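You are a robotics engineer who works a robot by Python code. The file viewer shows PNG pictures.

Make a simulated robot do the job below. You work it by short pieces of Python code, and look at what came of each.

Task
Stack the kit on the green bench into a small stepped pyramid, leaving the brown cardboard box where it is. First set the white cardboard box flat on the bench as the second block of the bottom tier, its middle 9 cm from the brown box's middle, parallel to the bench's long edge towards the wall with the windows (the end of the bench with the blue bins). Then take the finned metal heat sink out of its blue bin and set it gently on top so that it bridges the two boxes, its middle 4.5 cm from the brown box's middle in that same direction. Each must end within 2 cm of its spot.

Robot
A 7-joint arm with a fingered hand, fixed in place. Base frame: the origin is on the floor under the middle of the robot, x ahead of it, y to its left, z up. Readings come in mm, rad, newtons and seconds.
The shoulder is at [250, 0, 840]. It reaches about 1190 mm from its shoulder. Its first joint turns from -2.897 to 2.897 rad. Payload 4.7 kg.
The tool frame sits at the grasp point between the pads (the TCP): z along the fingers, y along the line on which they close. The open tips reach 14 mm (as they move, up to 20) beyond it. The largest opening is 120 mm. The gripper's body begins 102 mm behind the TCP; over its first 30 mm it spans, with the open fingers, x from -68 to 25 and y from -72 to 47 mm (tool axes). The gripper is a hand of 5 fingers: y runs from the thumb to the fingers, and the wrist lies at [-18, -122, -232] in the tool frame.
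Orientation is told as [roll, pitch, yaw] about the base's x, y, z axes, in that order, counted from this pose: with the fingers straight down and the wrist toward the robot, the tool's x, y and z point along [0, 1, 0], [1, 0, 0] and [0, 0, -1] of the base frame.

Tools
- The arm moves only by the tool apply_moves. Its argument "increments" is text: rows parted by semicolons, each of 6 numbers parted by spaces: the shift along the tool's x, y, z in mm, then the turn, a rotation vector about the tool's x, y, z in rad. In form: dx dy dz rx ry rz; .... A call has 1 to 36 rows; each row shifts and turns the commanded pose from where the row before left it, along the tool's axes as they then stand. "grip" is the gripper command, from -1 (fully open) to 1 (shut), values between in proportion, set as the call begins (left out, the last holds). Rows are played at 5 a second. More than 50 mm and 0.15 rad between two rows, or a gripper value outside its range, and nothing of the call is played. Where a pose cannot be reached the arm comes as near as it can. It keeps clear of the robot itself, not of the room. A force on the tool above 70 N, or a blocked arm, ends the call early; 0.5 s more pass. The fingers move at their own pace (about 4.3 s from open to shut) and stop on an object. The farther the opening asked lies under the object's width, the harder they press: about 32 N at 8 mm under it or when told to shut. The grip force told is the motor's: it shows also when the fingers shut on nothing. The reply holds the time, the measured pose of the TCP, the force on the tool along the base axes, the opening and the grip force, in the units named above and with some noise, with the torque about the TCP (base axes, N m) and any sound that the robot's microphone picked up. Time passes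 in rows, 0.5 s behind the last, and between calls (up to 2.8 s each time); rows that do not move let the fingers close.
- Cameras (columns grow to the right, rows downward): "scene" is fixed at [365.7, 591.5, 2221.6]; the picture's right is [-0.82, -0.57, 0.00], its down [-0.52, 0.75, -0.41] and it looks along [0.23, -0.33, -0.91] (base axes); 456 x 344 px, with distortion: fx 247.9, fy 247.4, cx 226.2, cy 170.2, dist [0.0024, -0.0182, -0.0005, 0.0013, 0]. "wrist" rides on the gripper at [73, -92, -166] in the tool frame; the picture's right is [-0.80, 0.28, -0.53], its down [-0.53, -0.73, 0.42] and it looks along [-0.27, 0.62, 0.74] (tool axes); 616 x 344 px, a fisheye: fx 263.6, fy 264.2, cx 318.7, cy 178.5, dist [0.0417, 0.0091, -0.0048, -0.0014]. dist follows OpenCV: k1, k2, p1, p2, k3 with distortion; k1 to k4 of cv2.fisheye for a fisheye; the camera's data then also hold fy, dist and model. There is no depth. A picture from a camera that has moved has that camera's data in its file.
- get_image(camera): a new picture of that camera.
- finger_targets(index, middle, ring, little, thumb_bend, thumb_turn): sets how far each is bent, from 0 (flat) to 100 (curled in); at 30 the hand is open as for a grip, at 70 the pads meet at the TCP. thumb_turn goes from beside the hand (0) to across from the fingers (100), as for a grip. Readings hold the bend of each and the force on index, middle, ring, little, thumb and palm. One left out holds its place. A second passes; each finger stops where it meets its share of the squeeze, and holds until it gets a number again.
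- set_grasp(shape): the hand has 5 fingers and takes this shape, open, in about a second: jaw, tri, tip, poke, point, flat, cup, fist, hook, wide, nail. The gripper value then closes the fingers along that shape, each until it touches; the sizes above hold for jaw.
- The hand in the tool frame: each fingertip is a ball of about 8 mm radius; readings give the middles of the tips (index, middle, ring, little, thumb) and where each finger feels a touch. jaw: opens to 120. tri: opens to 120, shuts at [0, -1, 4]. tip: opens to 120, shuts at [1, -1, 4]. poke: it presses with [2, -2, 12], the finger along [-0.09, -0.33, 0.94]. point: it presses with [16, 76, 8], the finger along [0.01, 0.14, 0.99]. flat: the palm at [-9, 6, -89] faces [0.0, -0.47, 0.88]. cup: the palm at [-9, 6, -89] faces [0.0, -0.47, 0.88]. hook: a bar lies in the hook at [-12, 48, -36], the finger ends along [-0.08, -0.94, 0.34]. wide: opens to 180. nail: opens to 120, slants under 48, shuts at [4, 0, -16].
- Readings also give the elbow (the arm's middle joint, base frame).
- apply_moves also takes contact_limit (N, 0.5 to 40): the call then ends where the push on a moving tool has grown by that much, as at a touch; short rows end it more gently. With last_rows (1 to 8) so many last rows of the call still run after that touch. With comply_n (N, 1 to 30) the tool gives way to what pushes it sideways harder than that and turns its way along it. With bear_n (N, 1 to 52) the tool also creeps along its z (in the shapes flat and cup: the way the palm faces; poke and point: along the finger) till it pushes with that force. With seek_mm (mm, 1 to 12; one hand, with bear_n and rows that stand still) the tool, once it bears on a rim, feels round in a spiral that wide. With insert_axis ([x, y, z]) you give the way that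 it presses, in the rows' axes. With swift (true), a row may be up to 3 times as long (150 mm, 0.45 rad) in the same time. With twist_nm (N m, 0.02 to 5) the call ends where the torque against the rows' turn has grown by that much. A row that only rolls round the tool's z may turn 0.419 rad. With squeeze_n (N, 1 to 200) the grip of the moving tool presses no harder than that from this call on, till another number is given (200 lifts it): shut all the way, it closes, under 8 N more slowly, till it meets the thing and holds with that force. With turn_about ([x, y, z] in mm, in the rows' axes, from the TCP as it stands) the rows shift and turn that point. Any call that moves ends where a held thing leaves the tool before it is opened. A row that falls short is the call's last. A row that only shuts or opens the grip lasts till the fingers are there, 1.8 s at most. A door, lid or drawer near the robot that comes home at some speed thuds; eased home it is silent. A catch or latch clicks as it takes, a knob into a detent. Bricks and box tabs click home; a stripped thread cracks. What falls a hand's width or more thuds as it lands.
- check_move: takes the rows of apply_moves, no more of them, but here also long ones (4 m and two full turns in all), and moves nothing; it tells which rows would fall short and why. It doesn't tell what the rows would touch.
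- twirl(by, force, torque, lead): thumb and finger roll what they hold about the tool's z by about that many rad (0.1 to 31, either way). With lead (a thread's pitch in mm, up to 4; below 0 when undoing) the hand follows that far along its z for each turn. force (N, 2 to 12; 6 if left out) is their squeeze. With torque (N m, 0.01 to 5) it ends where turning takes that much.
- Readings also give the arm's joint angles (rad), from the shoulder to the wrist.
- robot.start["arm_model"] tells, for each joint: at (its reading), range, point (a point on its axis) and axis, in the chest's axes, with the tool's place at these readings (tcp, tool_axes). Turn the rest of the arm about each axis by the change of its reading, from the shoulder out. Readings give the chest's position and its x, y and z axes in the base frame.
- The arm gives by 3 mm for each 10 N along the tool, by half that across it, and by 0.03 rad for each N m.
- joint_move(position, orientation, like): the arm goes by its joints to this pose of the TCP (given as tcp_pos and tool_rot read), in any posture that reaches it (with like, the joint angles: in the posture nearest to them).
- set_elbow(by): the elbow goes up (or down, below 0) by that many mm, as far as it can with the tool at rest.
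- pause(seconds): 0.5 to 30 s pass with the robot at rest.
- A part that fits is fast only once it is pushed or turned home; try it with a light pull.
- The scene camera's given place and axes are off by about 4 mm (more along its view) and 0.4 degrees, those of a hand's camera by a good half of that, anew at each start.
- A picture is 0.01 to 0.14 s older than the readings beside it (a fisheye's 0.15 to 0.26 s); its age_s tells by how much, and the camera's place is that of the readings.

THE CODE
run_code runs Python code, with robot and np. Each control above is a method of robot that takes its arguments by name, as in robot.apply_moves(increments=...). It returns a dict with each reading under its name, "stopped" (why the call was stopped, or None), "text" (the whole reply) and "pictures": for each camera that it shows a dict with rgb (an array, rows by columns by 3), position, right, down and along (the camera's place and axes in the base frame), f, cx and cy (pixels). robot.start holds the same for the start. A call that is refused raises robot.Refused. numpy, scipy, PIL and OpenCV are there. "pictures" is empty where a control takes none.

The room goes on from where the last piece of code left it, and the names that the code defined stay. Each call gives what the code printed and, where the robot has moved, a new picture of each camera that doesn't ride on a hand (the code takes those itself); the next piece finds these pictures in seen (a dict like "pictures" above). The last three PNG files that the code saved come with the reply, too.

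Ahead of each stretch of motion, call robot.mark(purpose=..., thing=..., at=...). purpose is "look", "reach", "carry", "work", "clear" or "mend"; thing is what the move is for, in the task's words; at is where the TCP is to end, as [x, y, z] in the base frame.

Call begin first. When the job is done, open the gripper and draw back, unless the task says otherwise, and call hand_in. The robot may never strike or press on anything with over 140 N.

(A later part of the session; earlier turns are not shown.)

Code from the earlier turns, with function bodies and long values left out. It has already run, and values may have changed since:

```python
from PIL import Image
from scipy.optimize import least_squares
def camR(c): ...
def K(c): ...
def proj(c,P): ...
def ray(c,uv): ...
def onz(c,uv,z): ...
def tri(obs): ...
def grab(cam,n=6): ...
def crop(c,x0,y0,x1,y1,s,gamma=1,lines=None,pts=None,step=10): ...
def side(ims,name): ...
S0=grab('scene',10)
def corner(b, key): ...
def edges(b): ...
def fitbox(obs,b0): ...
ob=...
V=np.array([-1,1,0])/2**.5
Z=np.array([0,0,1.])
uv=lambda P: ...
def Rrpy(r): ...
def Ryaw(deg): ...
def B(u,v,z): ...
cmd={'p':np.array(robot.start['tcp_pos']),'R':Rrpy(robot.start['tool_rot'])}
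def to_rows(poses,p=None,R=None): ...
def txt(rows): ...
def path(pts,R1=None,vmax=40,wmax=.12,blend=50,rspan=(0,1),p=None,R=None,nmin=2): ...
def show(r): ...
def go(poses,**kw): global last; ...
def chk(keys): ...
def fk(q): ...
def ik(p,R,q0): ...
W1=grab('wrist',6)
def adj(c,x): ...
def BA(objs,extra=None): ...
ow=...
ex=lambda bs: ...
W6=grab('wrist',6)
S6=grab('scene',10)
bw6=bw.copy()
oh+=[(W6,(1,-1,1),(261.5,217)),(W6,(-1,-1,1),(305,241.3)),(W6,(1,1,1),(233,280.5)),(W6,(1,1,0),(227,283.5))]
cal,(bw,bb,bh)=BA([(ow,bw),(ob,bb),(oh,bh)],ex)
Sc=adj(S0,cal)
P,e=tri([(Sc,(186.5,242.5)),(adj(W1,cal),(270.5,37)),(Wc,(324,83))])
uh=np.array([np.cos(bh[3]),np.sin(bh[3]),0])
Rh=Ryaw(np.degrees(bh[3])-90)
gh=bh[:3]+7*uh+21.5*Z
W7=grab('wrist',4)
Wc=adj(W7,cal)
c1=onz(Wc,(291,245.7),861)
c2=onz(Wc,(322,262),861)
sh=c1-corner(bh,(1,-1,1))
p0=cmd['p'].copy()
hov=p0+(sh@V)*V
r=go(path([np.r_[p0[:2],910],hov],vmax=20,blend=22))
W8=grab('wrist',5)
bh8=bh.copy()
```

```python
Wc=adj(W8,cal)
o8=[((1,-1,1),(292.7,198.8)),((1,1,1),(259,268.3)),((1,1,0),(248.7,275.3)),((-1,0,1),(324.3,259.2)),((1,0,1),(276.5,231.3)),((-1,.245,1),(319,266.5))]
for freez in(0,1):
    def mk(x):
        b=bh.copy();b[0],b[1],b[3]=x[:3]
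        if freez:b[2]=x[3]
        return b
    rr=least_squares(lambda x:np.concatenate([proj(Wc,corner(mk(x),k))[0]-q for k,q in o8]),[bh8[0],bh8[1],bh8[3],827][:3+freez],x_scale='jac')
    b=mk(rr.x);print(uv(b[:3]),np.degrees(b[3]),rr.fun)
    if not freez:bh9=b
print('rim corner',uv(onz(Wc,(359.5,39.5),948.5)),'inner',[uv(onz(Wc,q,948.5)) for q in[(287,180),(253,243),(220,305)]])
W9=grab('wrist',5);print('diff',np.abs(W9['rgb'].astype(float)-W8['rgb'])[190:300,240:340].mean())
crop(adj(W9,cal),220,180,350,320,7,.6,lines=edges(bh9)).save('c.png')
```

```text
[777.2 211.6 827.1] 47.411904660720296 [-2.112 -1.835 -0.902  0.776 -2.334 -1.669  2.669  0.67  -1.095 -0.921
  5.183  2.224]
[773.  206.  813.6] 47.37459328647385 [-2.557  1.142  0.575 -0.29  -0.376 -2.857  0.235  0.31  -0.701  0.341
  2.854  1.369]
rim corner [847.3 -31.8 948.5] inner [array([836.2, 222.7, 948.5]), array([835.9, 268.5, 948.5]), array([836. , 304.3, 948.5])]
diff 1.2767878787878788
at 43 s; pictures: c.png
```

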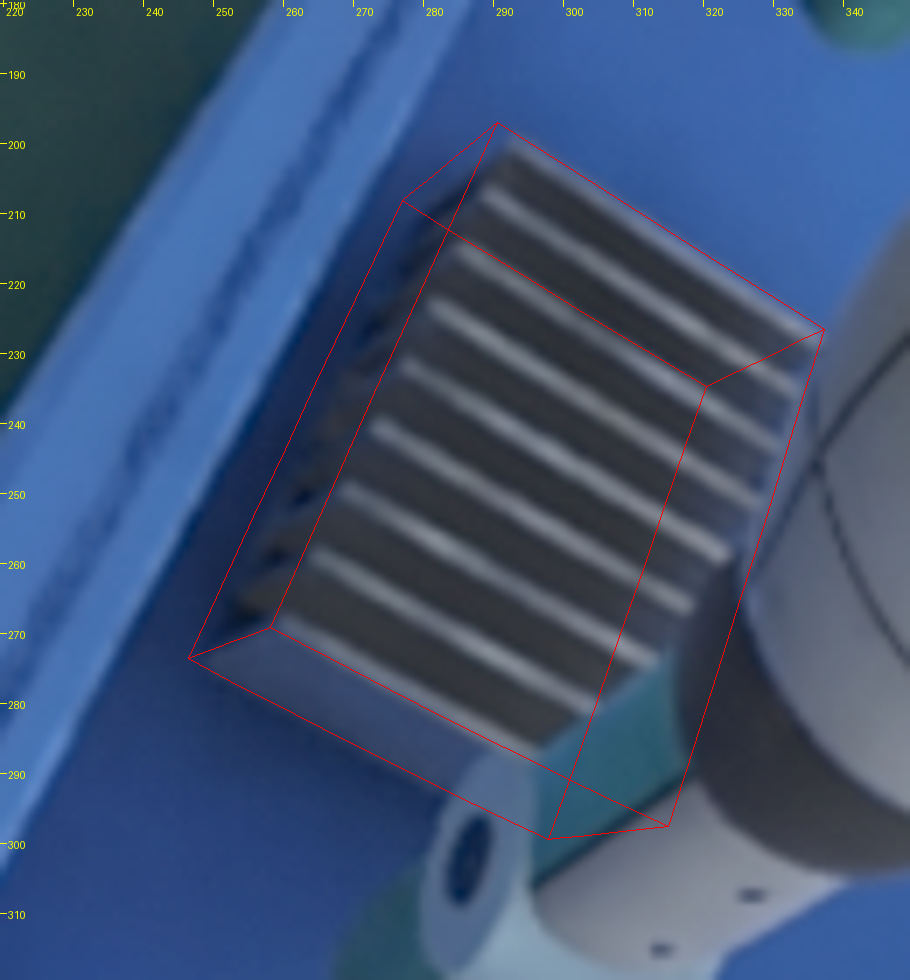

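```python
o8=[((1,-1,1),(292.7,198.8)),((1,1,1),(259,268.8)),((1,1,0),(248.7,275.3)),((1,0,1),(276.5,231.3))]
def mk(x):
    b=bh.copy();b[0],b[1],b[3]=x[:3];return b
def f(x):
    b=mk(x);vv=np.array([-np.sin(b[3]),np.cos(b[3]),0])
    return np.r_[np.concatenate([proj(Wc,corner(b,k))[0]-q for k,q in o8]),(onz(Wc,(323,258.5),861)-b[:3])@vv,(onz(Wc,(294,286.3),861)-b[:3])@vv-39,(onz(Wc,(335,227.5),861)-b[:3])@vv+39]
rr=least_squares(f,[bh9[0],bh9[1],bh9[3]],x_scale='jac');bh9=mk(rr.x);print(uv(bh9[:3]),np.degrees(bh9[3]),rr.fun)
crop(adj(W9,cal),220,180,350,320,7,.6,lines=edges(bh9)).save('c.png')
print(uv(cmd['p']))
```

```text
[775.2 212.1 827.1] 46.51894826246235 [-0.    -0.426  0.435  1.046 -1.14  -0.984  0.681  0.186 -0.073 -0.446
  0.542]
[790.2 219.2 910. ]
at 43 s; pictures: c.png
```

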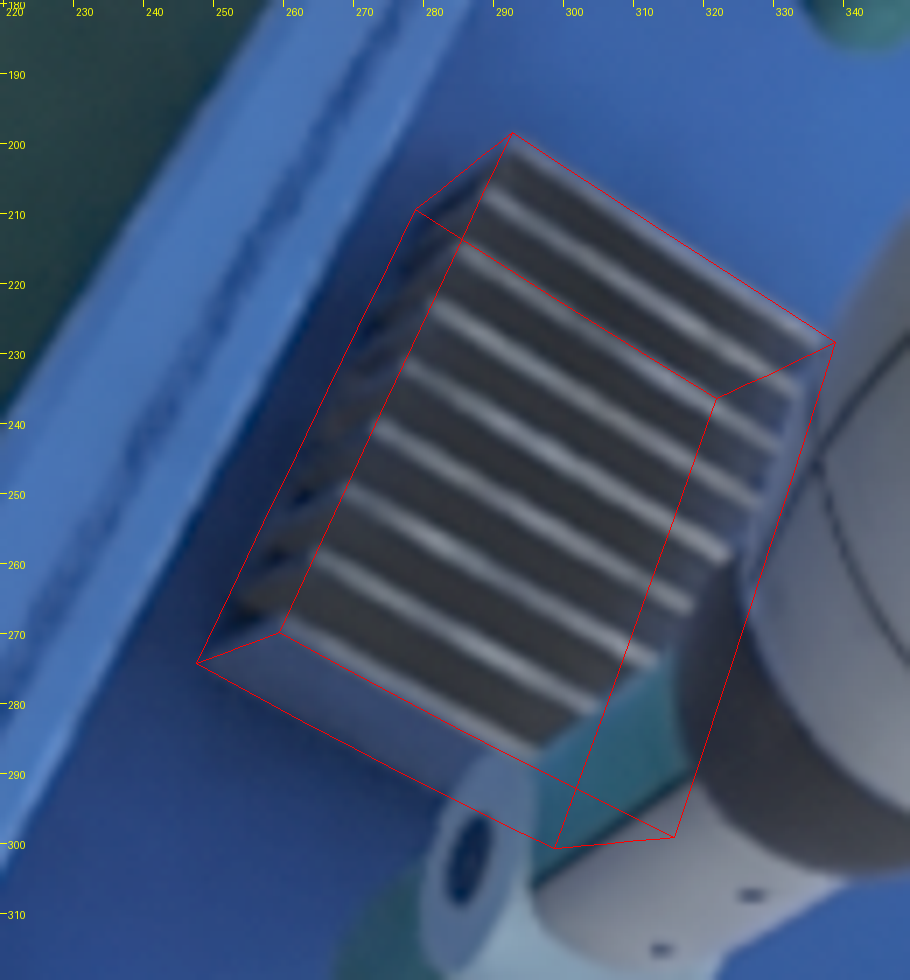

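```python
uh=np.array([np.cos(bh9[3]),np.sin(bh9[3]),0]);Rh=Ryaw(np.degrees(bh9[3])-90)
gh=bh9[:3]+7*uh+22*Z
robot.mark(purpose='reach',thing='finned metal heat sink',at=list(gh.round(1)))
r=go(path([gh+30*Z,gh],Rh,vmax=9,blend=15,rspan=(0,.5)),contact_limit=5)
W10=grab('wrist',2);W10=grab('wrist',4)
crop(adj(W10,cal),220,130,400,340,4,.7,lines=edges(bh9)).save('a.png')
```

```text
stopped None | uvz [783.9 212.1 849.3]
time_s: 46.5
tcp_pos: [404.3, 704.3, 849.3]
tool_rot: [0.0, -0.001, -0.761]
ft_force: [0.9, -0.1, 0.9]
moment: [0.0, -0.02, -0.02]
gripper_width: 117.4
gripper_force: 0.0
shape: jaw
bend: [31.0, 30.0, 30.0, 31.0, 30.0, 97.0]
finger forces: [0.0, 0.1, 0.1, 0.0, 0.0, 0.0]
fingertips: [[7.2, 67.7, 4.6], [-13.3, 68.6, 5.3], [-32.9, 69.0, 1.0], [-51.4, 64.8, -20.6], [-0.1, -69.5, 2.1]]
joint angles: [-1.504, 0.588, 0.295, 0.977, -0.487, 1.712, 2.304]
elbow: [274.6, 349.3, 1165.3]
joints allow a turn about the tool's z of: [0.698, -1.92]
at 46 s; pictures: scene, a.png
```

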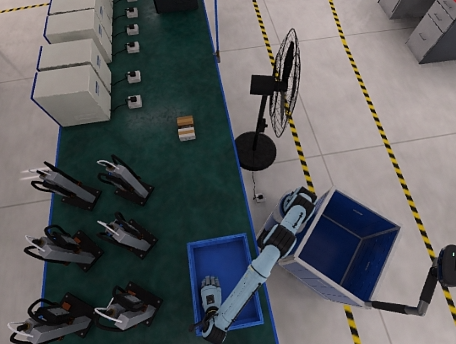

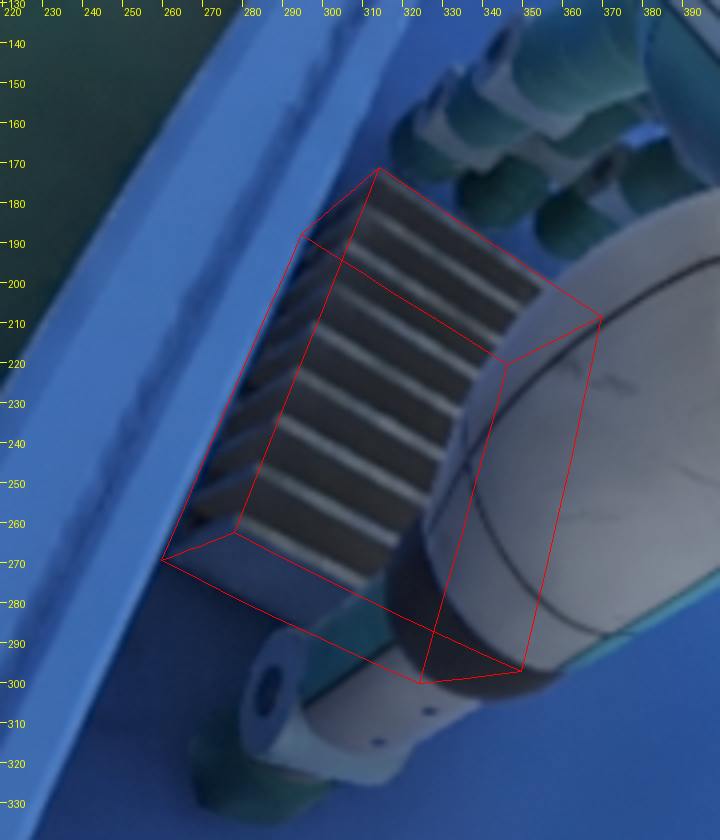

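```python
r=go([(cmd['p'],cmd['R'])],grip=1,squeeze_n=16)
W11=grab('wrist',2);W11=grab('wrist',4)
crop(adj(W11,cal),220,130,400,340,4,.7,lines=edges(bh9)).save('a.png')
```

```text
stopped None | uvz [784.  212.2 848.9]
time_s: 48.8
tcp_pos: [404.3, 704.4, 848.9]
tool_rot: [0.0, -0.001, -0.761]
ft_force: [-0.1, 0.7, -0.1]
mean force: [-0.01, 0.13, 0.16]
moment: [0.01, 0.05, -0.02]
gripper_width: 74.7
gripper_force: 16.3
shape: jaw
bend: [45.0, 45.0, 45.0, 48.0, 46.0, 99.0]
finger forces: [8.5, 4.0, 2.5, 0.0, 14.6, 0.1]
fingertips: [[6.7, 46.2, 5.5], [-12.9, 47.2, 3.6], [-32.8, 45.8, 1.3], [-50.8, 43.2, -16.2], [0.7, -46.4, 4.0]]
touch: [[7.1, 41.6, 5.3], [-13.3, 40.1, 3.9], [-33.3, 40.0, 0.1], -, [1.2, -39.1, 4.0]]
joint angles: [-1.504, 0.59, 0.295, 0.977, -0.487, 1.712, 2.304]
elbow: [274.6, 349.3, 1165.3]
joints allow a turn about the tool's z of: [0.698, -1.92]
at 49 s; pictures: scene, a.png
```

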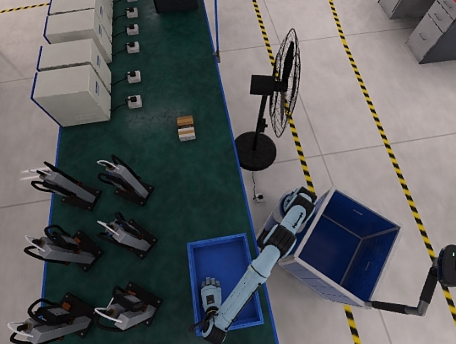

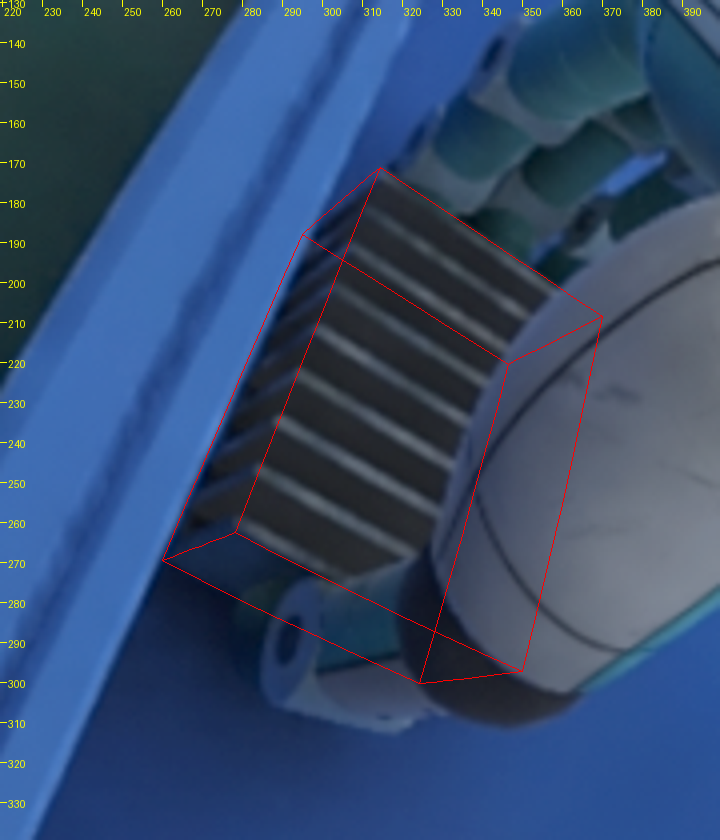

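```python
grip_h=dict(last);Rg=Rrpy(last['tool_rot']);h_tool=Rg.T@(bh9[:3]-np.array(last['tcp_pos']));print(h_tool)
S11=grab('scene',8);dd=np.abs(S11['rgb'].astype(float)-S6['rgb'])[110:145,172:200];print('boxes diff',dd.mean(),dd.max())
Rp=Ryaw(-45);spot=bb[:3]+45*V;spot[2]=864.5;th=spot-Rp@h_tool;print(uv(th))
if dd.mean()<5:
    robot.mark(purpose='carry',thing='finned metal heat sink',at=list(th.round(1)))
    p0=cmd['p'].copy()
    ps=path([np.r_[p0[:2],1015],B(785,-200,1015),th+95*Z,th+35*Z],Rp,vmax=40,blend=65,rspan=(.15,.85));print(len(ps))
    r=go(ps)
    W12=grab('wrist',4);W12=grab('wrist',6)
    hb=bh.copy();hb[:3]=np.array(r['tcp_pos'])+Rrpy(r['tool_rot'])@h_tool;hb[3]=r['tool_rot'][2]+np.pi/2
    crop(adj(W12,cal),180,110,440,344,4,.8,lines=edges(hb)+edges(bb)+edges(bw6)).save('a.png')
    crop(W12,180,110,440,344,4,.8).save('b.png')
```

```text
[-8.804 -0.102 21.768]
boxes diff 0.5585034013605442 7.0
[ 795.5 -782.3  886.3]
32
stopped None | uvz [ 795.6 -778.2  920.5]
time_s: 55.7
tcp_pos: [1112.8, 12.3, 920.5]
tool_rot: [0.001, 0.001, -0.789]
ft_force: [-0.1, -0.2, -1.4]
moment: [-0.02, -0.03, -0.01]
gripper_width: 74.4
gripper_force: 15.8
shape: jaw
bend: [45.0, 44.0, 45.0, 48.0, 46.0, 100.0]
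finger forces: [8.1, 4.0, 2.6, 0.0, 14.8, 0.0]
fingertips: [[6.7, 45.9, 4.7], [-13.0, 47.5, 5.1], [-33.3, 47.2, 0.6], [-50.8, 43.2, -16.2], [-0.4, -45.5, 4.4]]
touch: [[6.8, 39.8, 5.4], [-13.1, 39.2, 4.3], [-32.3, 39.8, 0.8], -, [0.2, -40.4, 4.0]]
joint angles: [-0.112, 0.562, 0.244, 0.932, -0.576, 1.045, 1.107]
elbow: [582.0, 38.9, 1185.8]
joints allow a turn about the tool's z of: [0.873, -2.094]
at 56 s; pictures: scene, a.png, b.png
```

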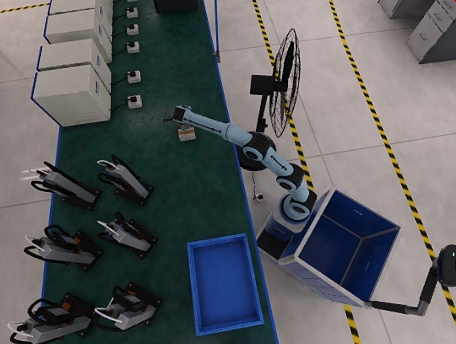

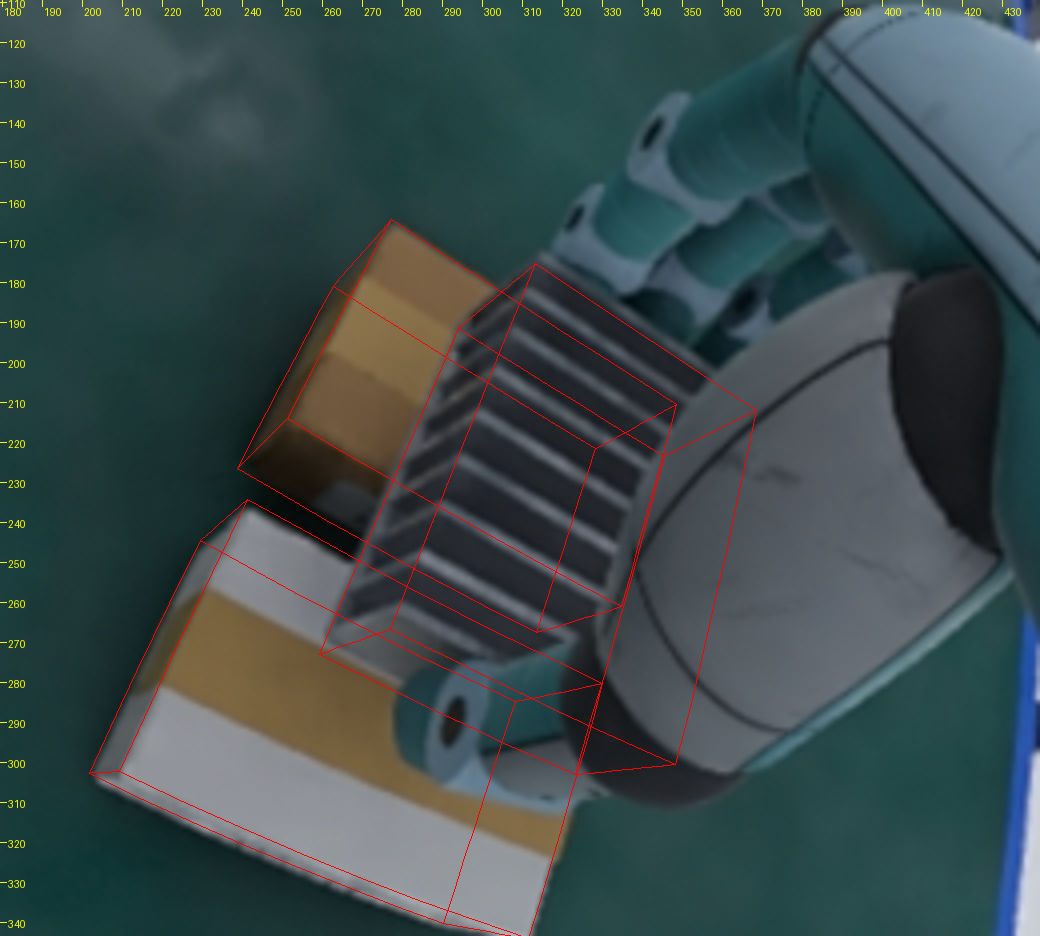

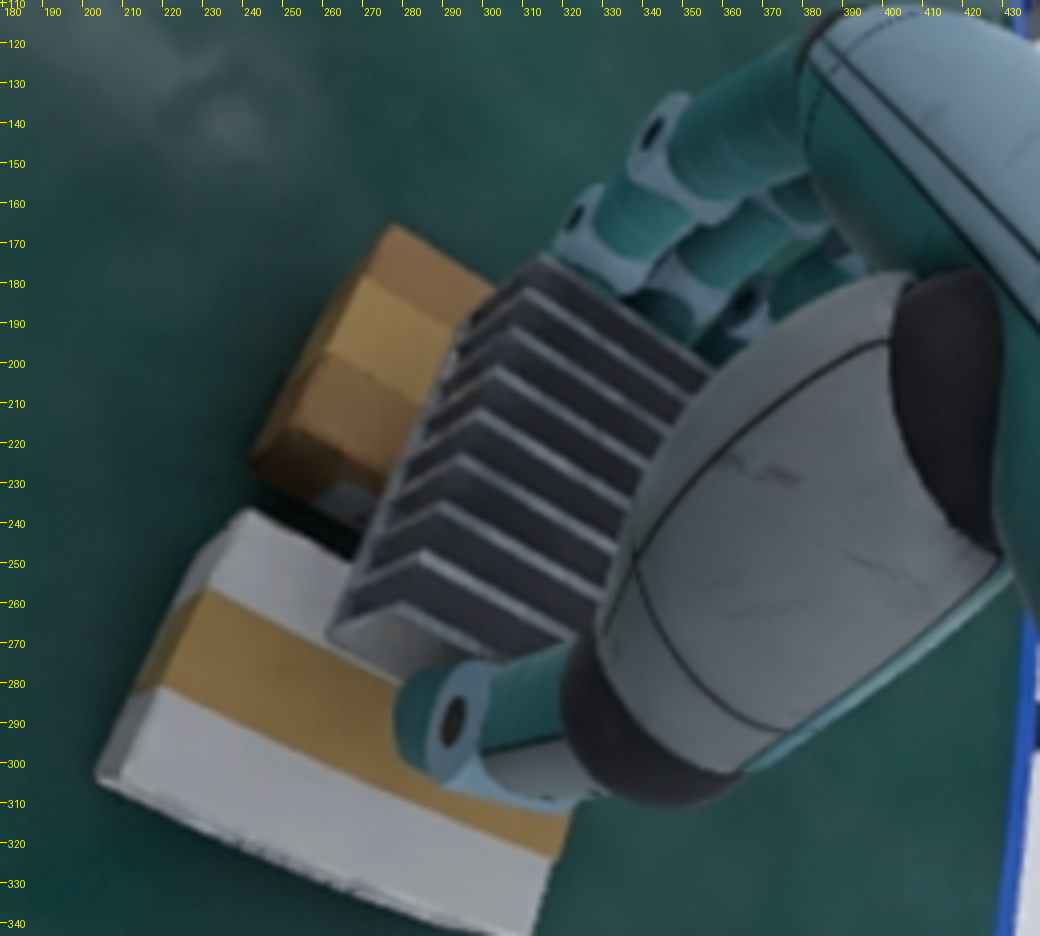

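```python
p0=cmd['p'].copy();dz=np.cumsum([5]*5+[3,2,1.5,1.5,1,1,1,1,1,1,1])
r=go([(p0-d*Z,cmd['R']) for d in dz],contact_limit=3)
W13=grab('wrist',2);W13=grab('wrist',5)
hb=bh.copy();hb[:3]=spot;hb[3]=np.pi/4
crop(adj(W13,cal),180,110,440,344,4,.8,lines=edges(hb)+edges(bb)+edges(bw6)).save('a.png')
```

```text
stopped stopped in row 12: the force on the tool changed by as much as was asked; the commanded pose now lies on the row's line, as far along as the tool got | uvz [ 795.5 -781.2  888.2]
time_s: 58.6
tcp_pos: [1114.9, 10.1, 888.2]
tool_rot: [0.001, -0.001, -0.789]
ft_force: [-0.3, -0.7, 0.4]
moment: [-0.03, -0.02, 0.0]
gripper_width: 75.1
gripper_force: 15.6
shape: jaw
bend: [44.0, 44.0, 45.0, 48.0, 46.0, 100.0]
finger forces: [7.7, 4.3, 2.5, 0.0, 14.5, 0.0]
fingertips: [[8.5, 46.7, 4.8], [-13.0, 47.5, 5.1], [-32.5, 46.8, 0.9], [-50.8, 43.2, -16.2], [-0.4, -45.5, 4.4]]
touch: [[7.2, 40.5, 5.0], [-12.6, 40.3, 5.3], [-32.1, 40.0, 0.5], -, [0.0, -39.7, 3.5]]
joint angles: [-0.11, 0.562, 0.278, 0.96, -0.599, 0.993, 1.143]
elbow: [587.7, 36.6, 1177.0]
joints allow a turn about the tool's z of: [0.873, -2.269]
stopped in row 12: the force on the tool changed by as much as was asked; the commanded pose now lies on the row's line, as far along as the tool got
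at 59 s; pictures: scene, a.png
```

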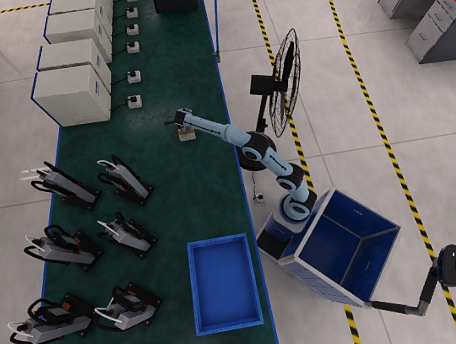

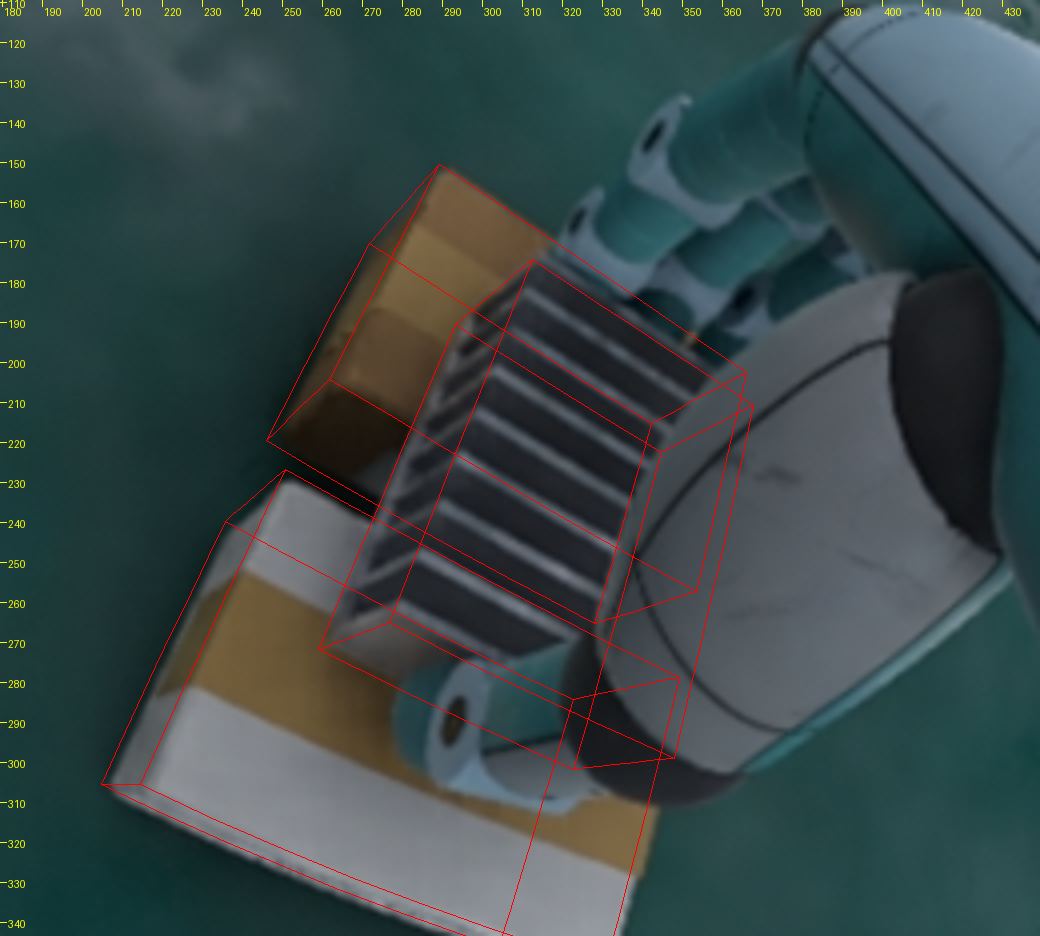

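```python
p0=cmd['p'].copy();end=B(690,-660,1060)
robot.mark(purpose='clear',thing='finned metal heat sink',at=list(end.round(1)))
r=go([(p0,cmd['R'])],grip=-1)
if max(r['finger forces'])<.6 and r['gripper_width']>100:
    r=go(path([p0+120*Z,end],vmax=36,blend=60))
W14=grab('wrist',4);W14=grab('wrist',6);S14=grab('scene',10)
crop(adj(W14,cal),0,0,616,344,2,.8,lines=edges(hb)+edges(bb)+edges(bw6),step=50).save('a.png')
side([crop(adj(S14,cal),165,105,205,150,14,.8,lines=edges(bw6)+edges(bb)+edges(hb)),crop(S14,165,105,205,150,14,.8)],'b.png')
c=proj(adj(W14,cal),spot)[0].astype(int);crop(W14,c[0]-60,c[1]-55,c[0]+60,c[1]+65,8,.8).save('c.png')
```

```text
stopped None | uvz [ 794.9 -780.4  887.9]
time_s: 60.8
tcp_pos: [1113.9, 10.2, 887.9]
tool_rot: [0.001, 0.001, -0.789]
ft_force: [-0.2, -1.2, -0.6]
mean force: [0.01, -0.24, 0.01]
moment: [0.0, 0.0, 0.02]
gripper_width: 114.9
gripper_force: 0.1
shape: jaw
bend: [31.0, 30.0, 30.0, 31.0, 32.0, 97.0]
finger forces: [0.0, 0.1, 0.1, 0.1, 0.1, 0.0]
fingertips: [[7.7, 65.6, 4.1], [-13.3, 67.7, 5.0], [-31.7, 68.6, 0.3], [-50.8, 65.6, -22.0], [0.0, -68.8, 2.6]]
joint angles: [-0.108, 0.56, 0.279, 0.962, -0.599, 0.991, 1.143]
elbow: [586.4, 36.4, 1180.0]
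joints allow a turn about the tool's z of: [0.873, -2.269]
stopped None | uvz [ 689.4 -661.1 1059.2]
time_s: 63.5
tcp_pos: [955.0, 20.0, 1059.2]
tool_rot: [0.002, -0.001, -0.789]
ft_force: [0.4, 0.2, 0.0]
moment: [0.0, 0.01, -0.03]
gripper_width: 114.8
gripper_force: 0.0
shape: jaw
bend: [31.0, 30.0, 30.0, 31.0, 32.0, 97.0]
finger forces: [0.0, 0.0, 0.0, 0.1, 0.0, 0.1]
fingertips: [[7.7, 65.6, 4.1], [-13.3, 67.7, 5.0], [-31.7, 68.6, 0.3], [-50.8, 65.6, -22.0], [0.0, -68.8, 2.6]]
joint angles: [-0.157, 0.157, 0.271, 1.229, -0.569, 1.138, 1.098]
elbow: [427.0, 25.8, 1283.7]
joints allow a turn about the tool's z of: [1.222, -2.793]
at 64 s; pictures: scene, a.png, b.png, c.png
```

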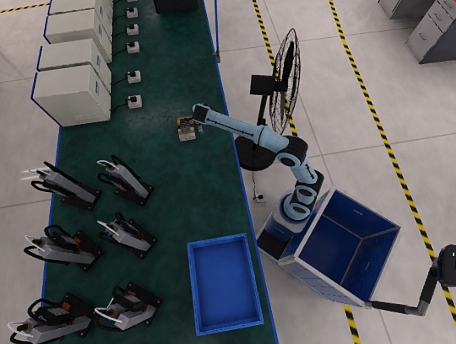

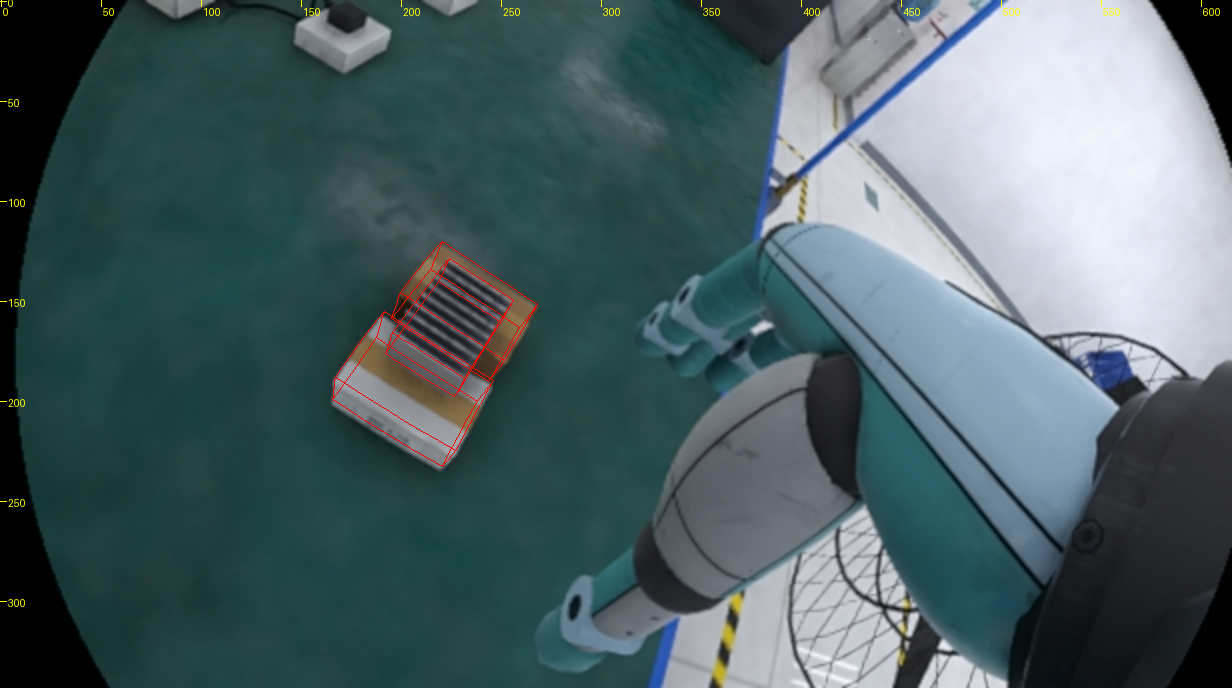

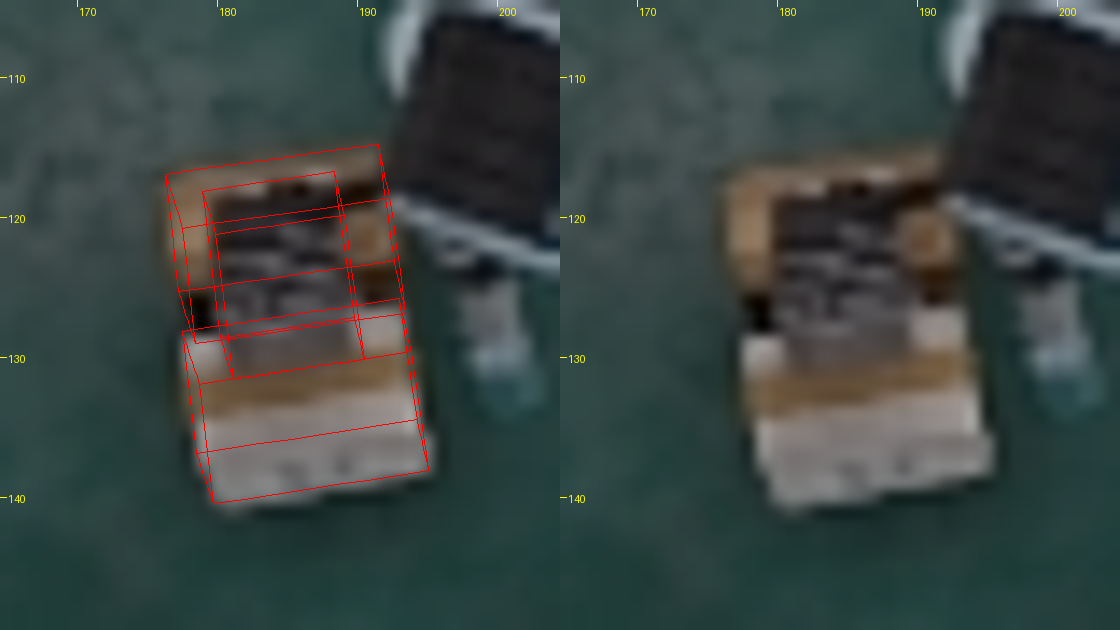

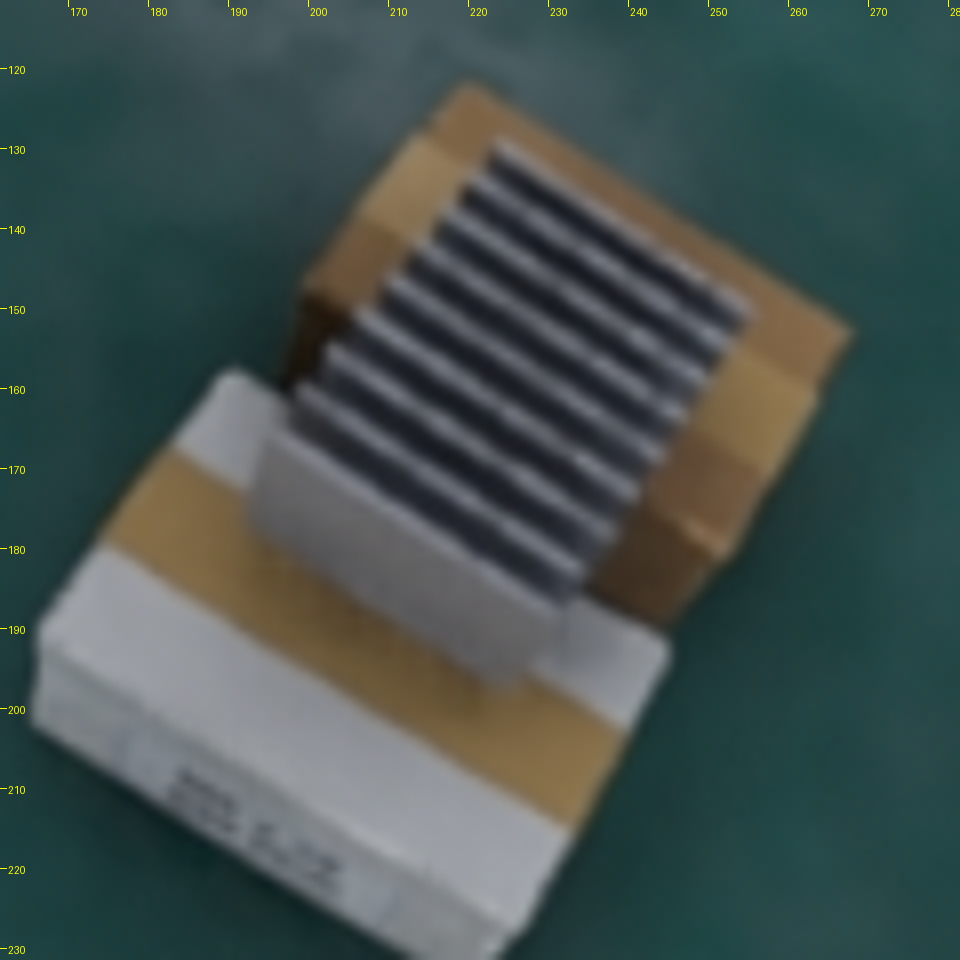

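```python
Wc=adj(W14,cal);m=lambda qs,z:np.mean([onz(Wc,q,z) for q in qs],0)
cb=m([(220,121),(268.3,152.7),(252,181),(199,147)],865);cw=m([(190,157),(246,192),(225.5,228.5),(165.7,191)],865);ch=m([(223.7,128.5),(256,149.5),(231,189),(194.5,166)],899)
print('brown',uv(cb),'white-brown',uv(cw-cb),'sink-brown',uv(ch-cb))
d=np.abs(S14['rgb'].astype(float)-S0['rgb']).max(2);Image.fromarray(np.clip(d*4,0,255).astype(np.uint8)).resize((912,688)).save('d.png')
```

```text
brown [ 785.8 -823.9  865. ] white-brown [ 0.6 90.3  0. ] sink-brown [ 1.9 42.9 34. ]
at 64 s; pictures: d.png
```

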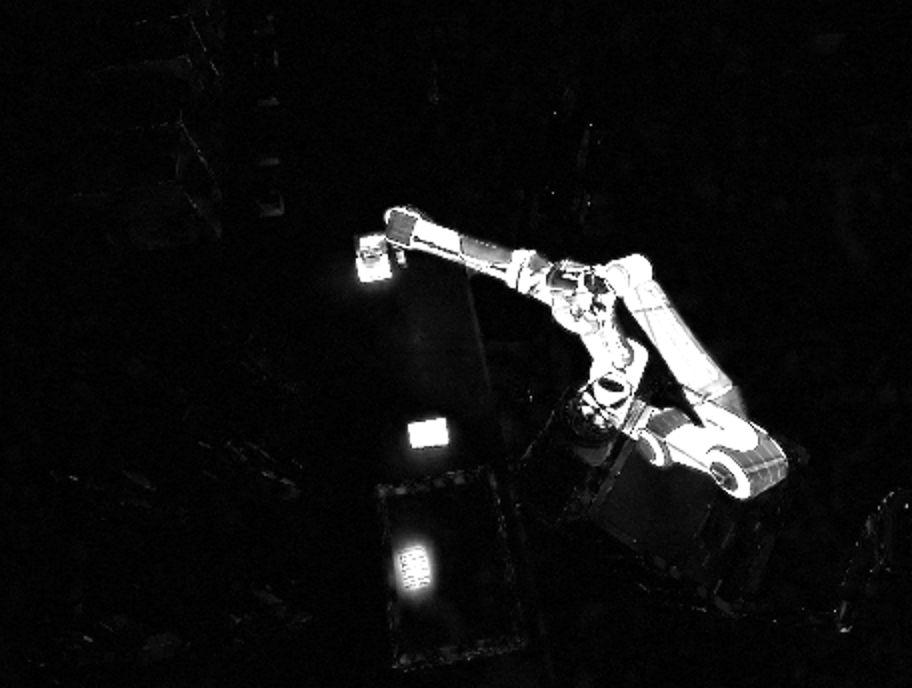

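Request:
hand_in()

```text
Handed in.
```

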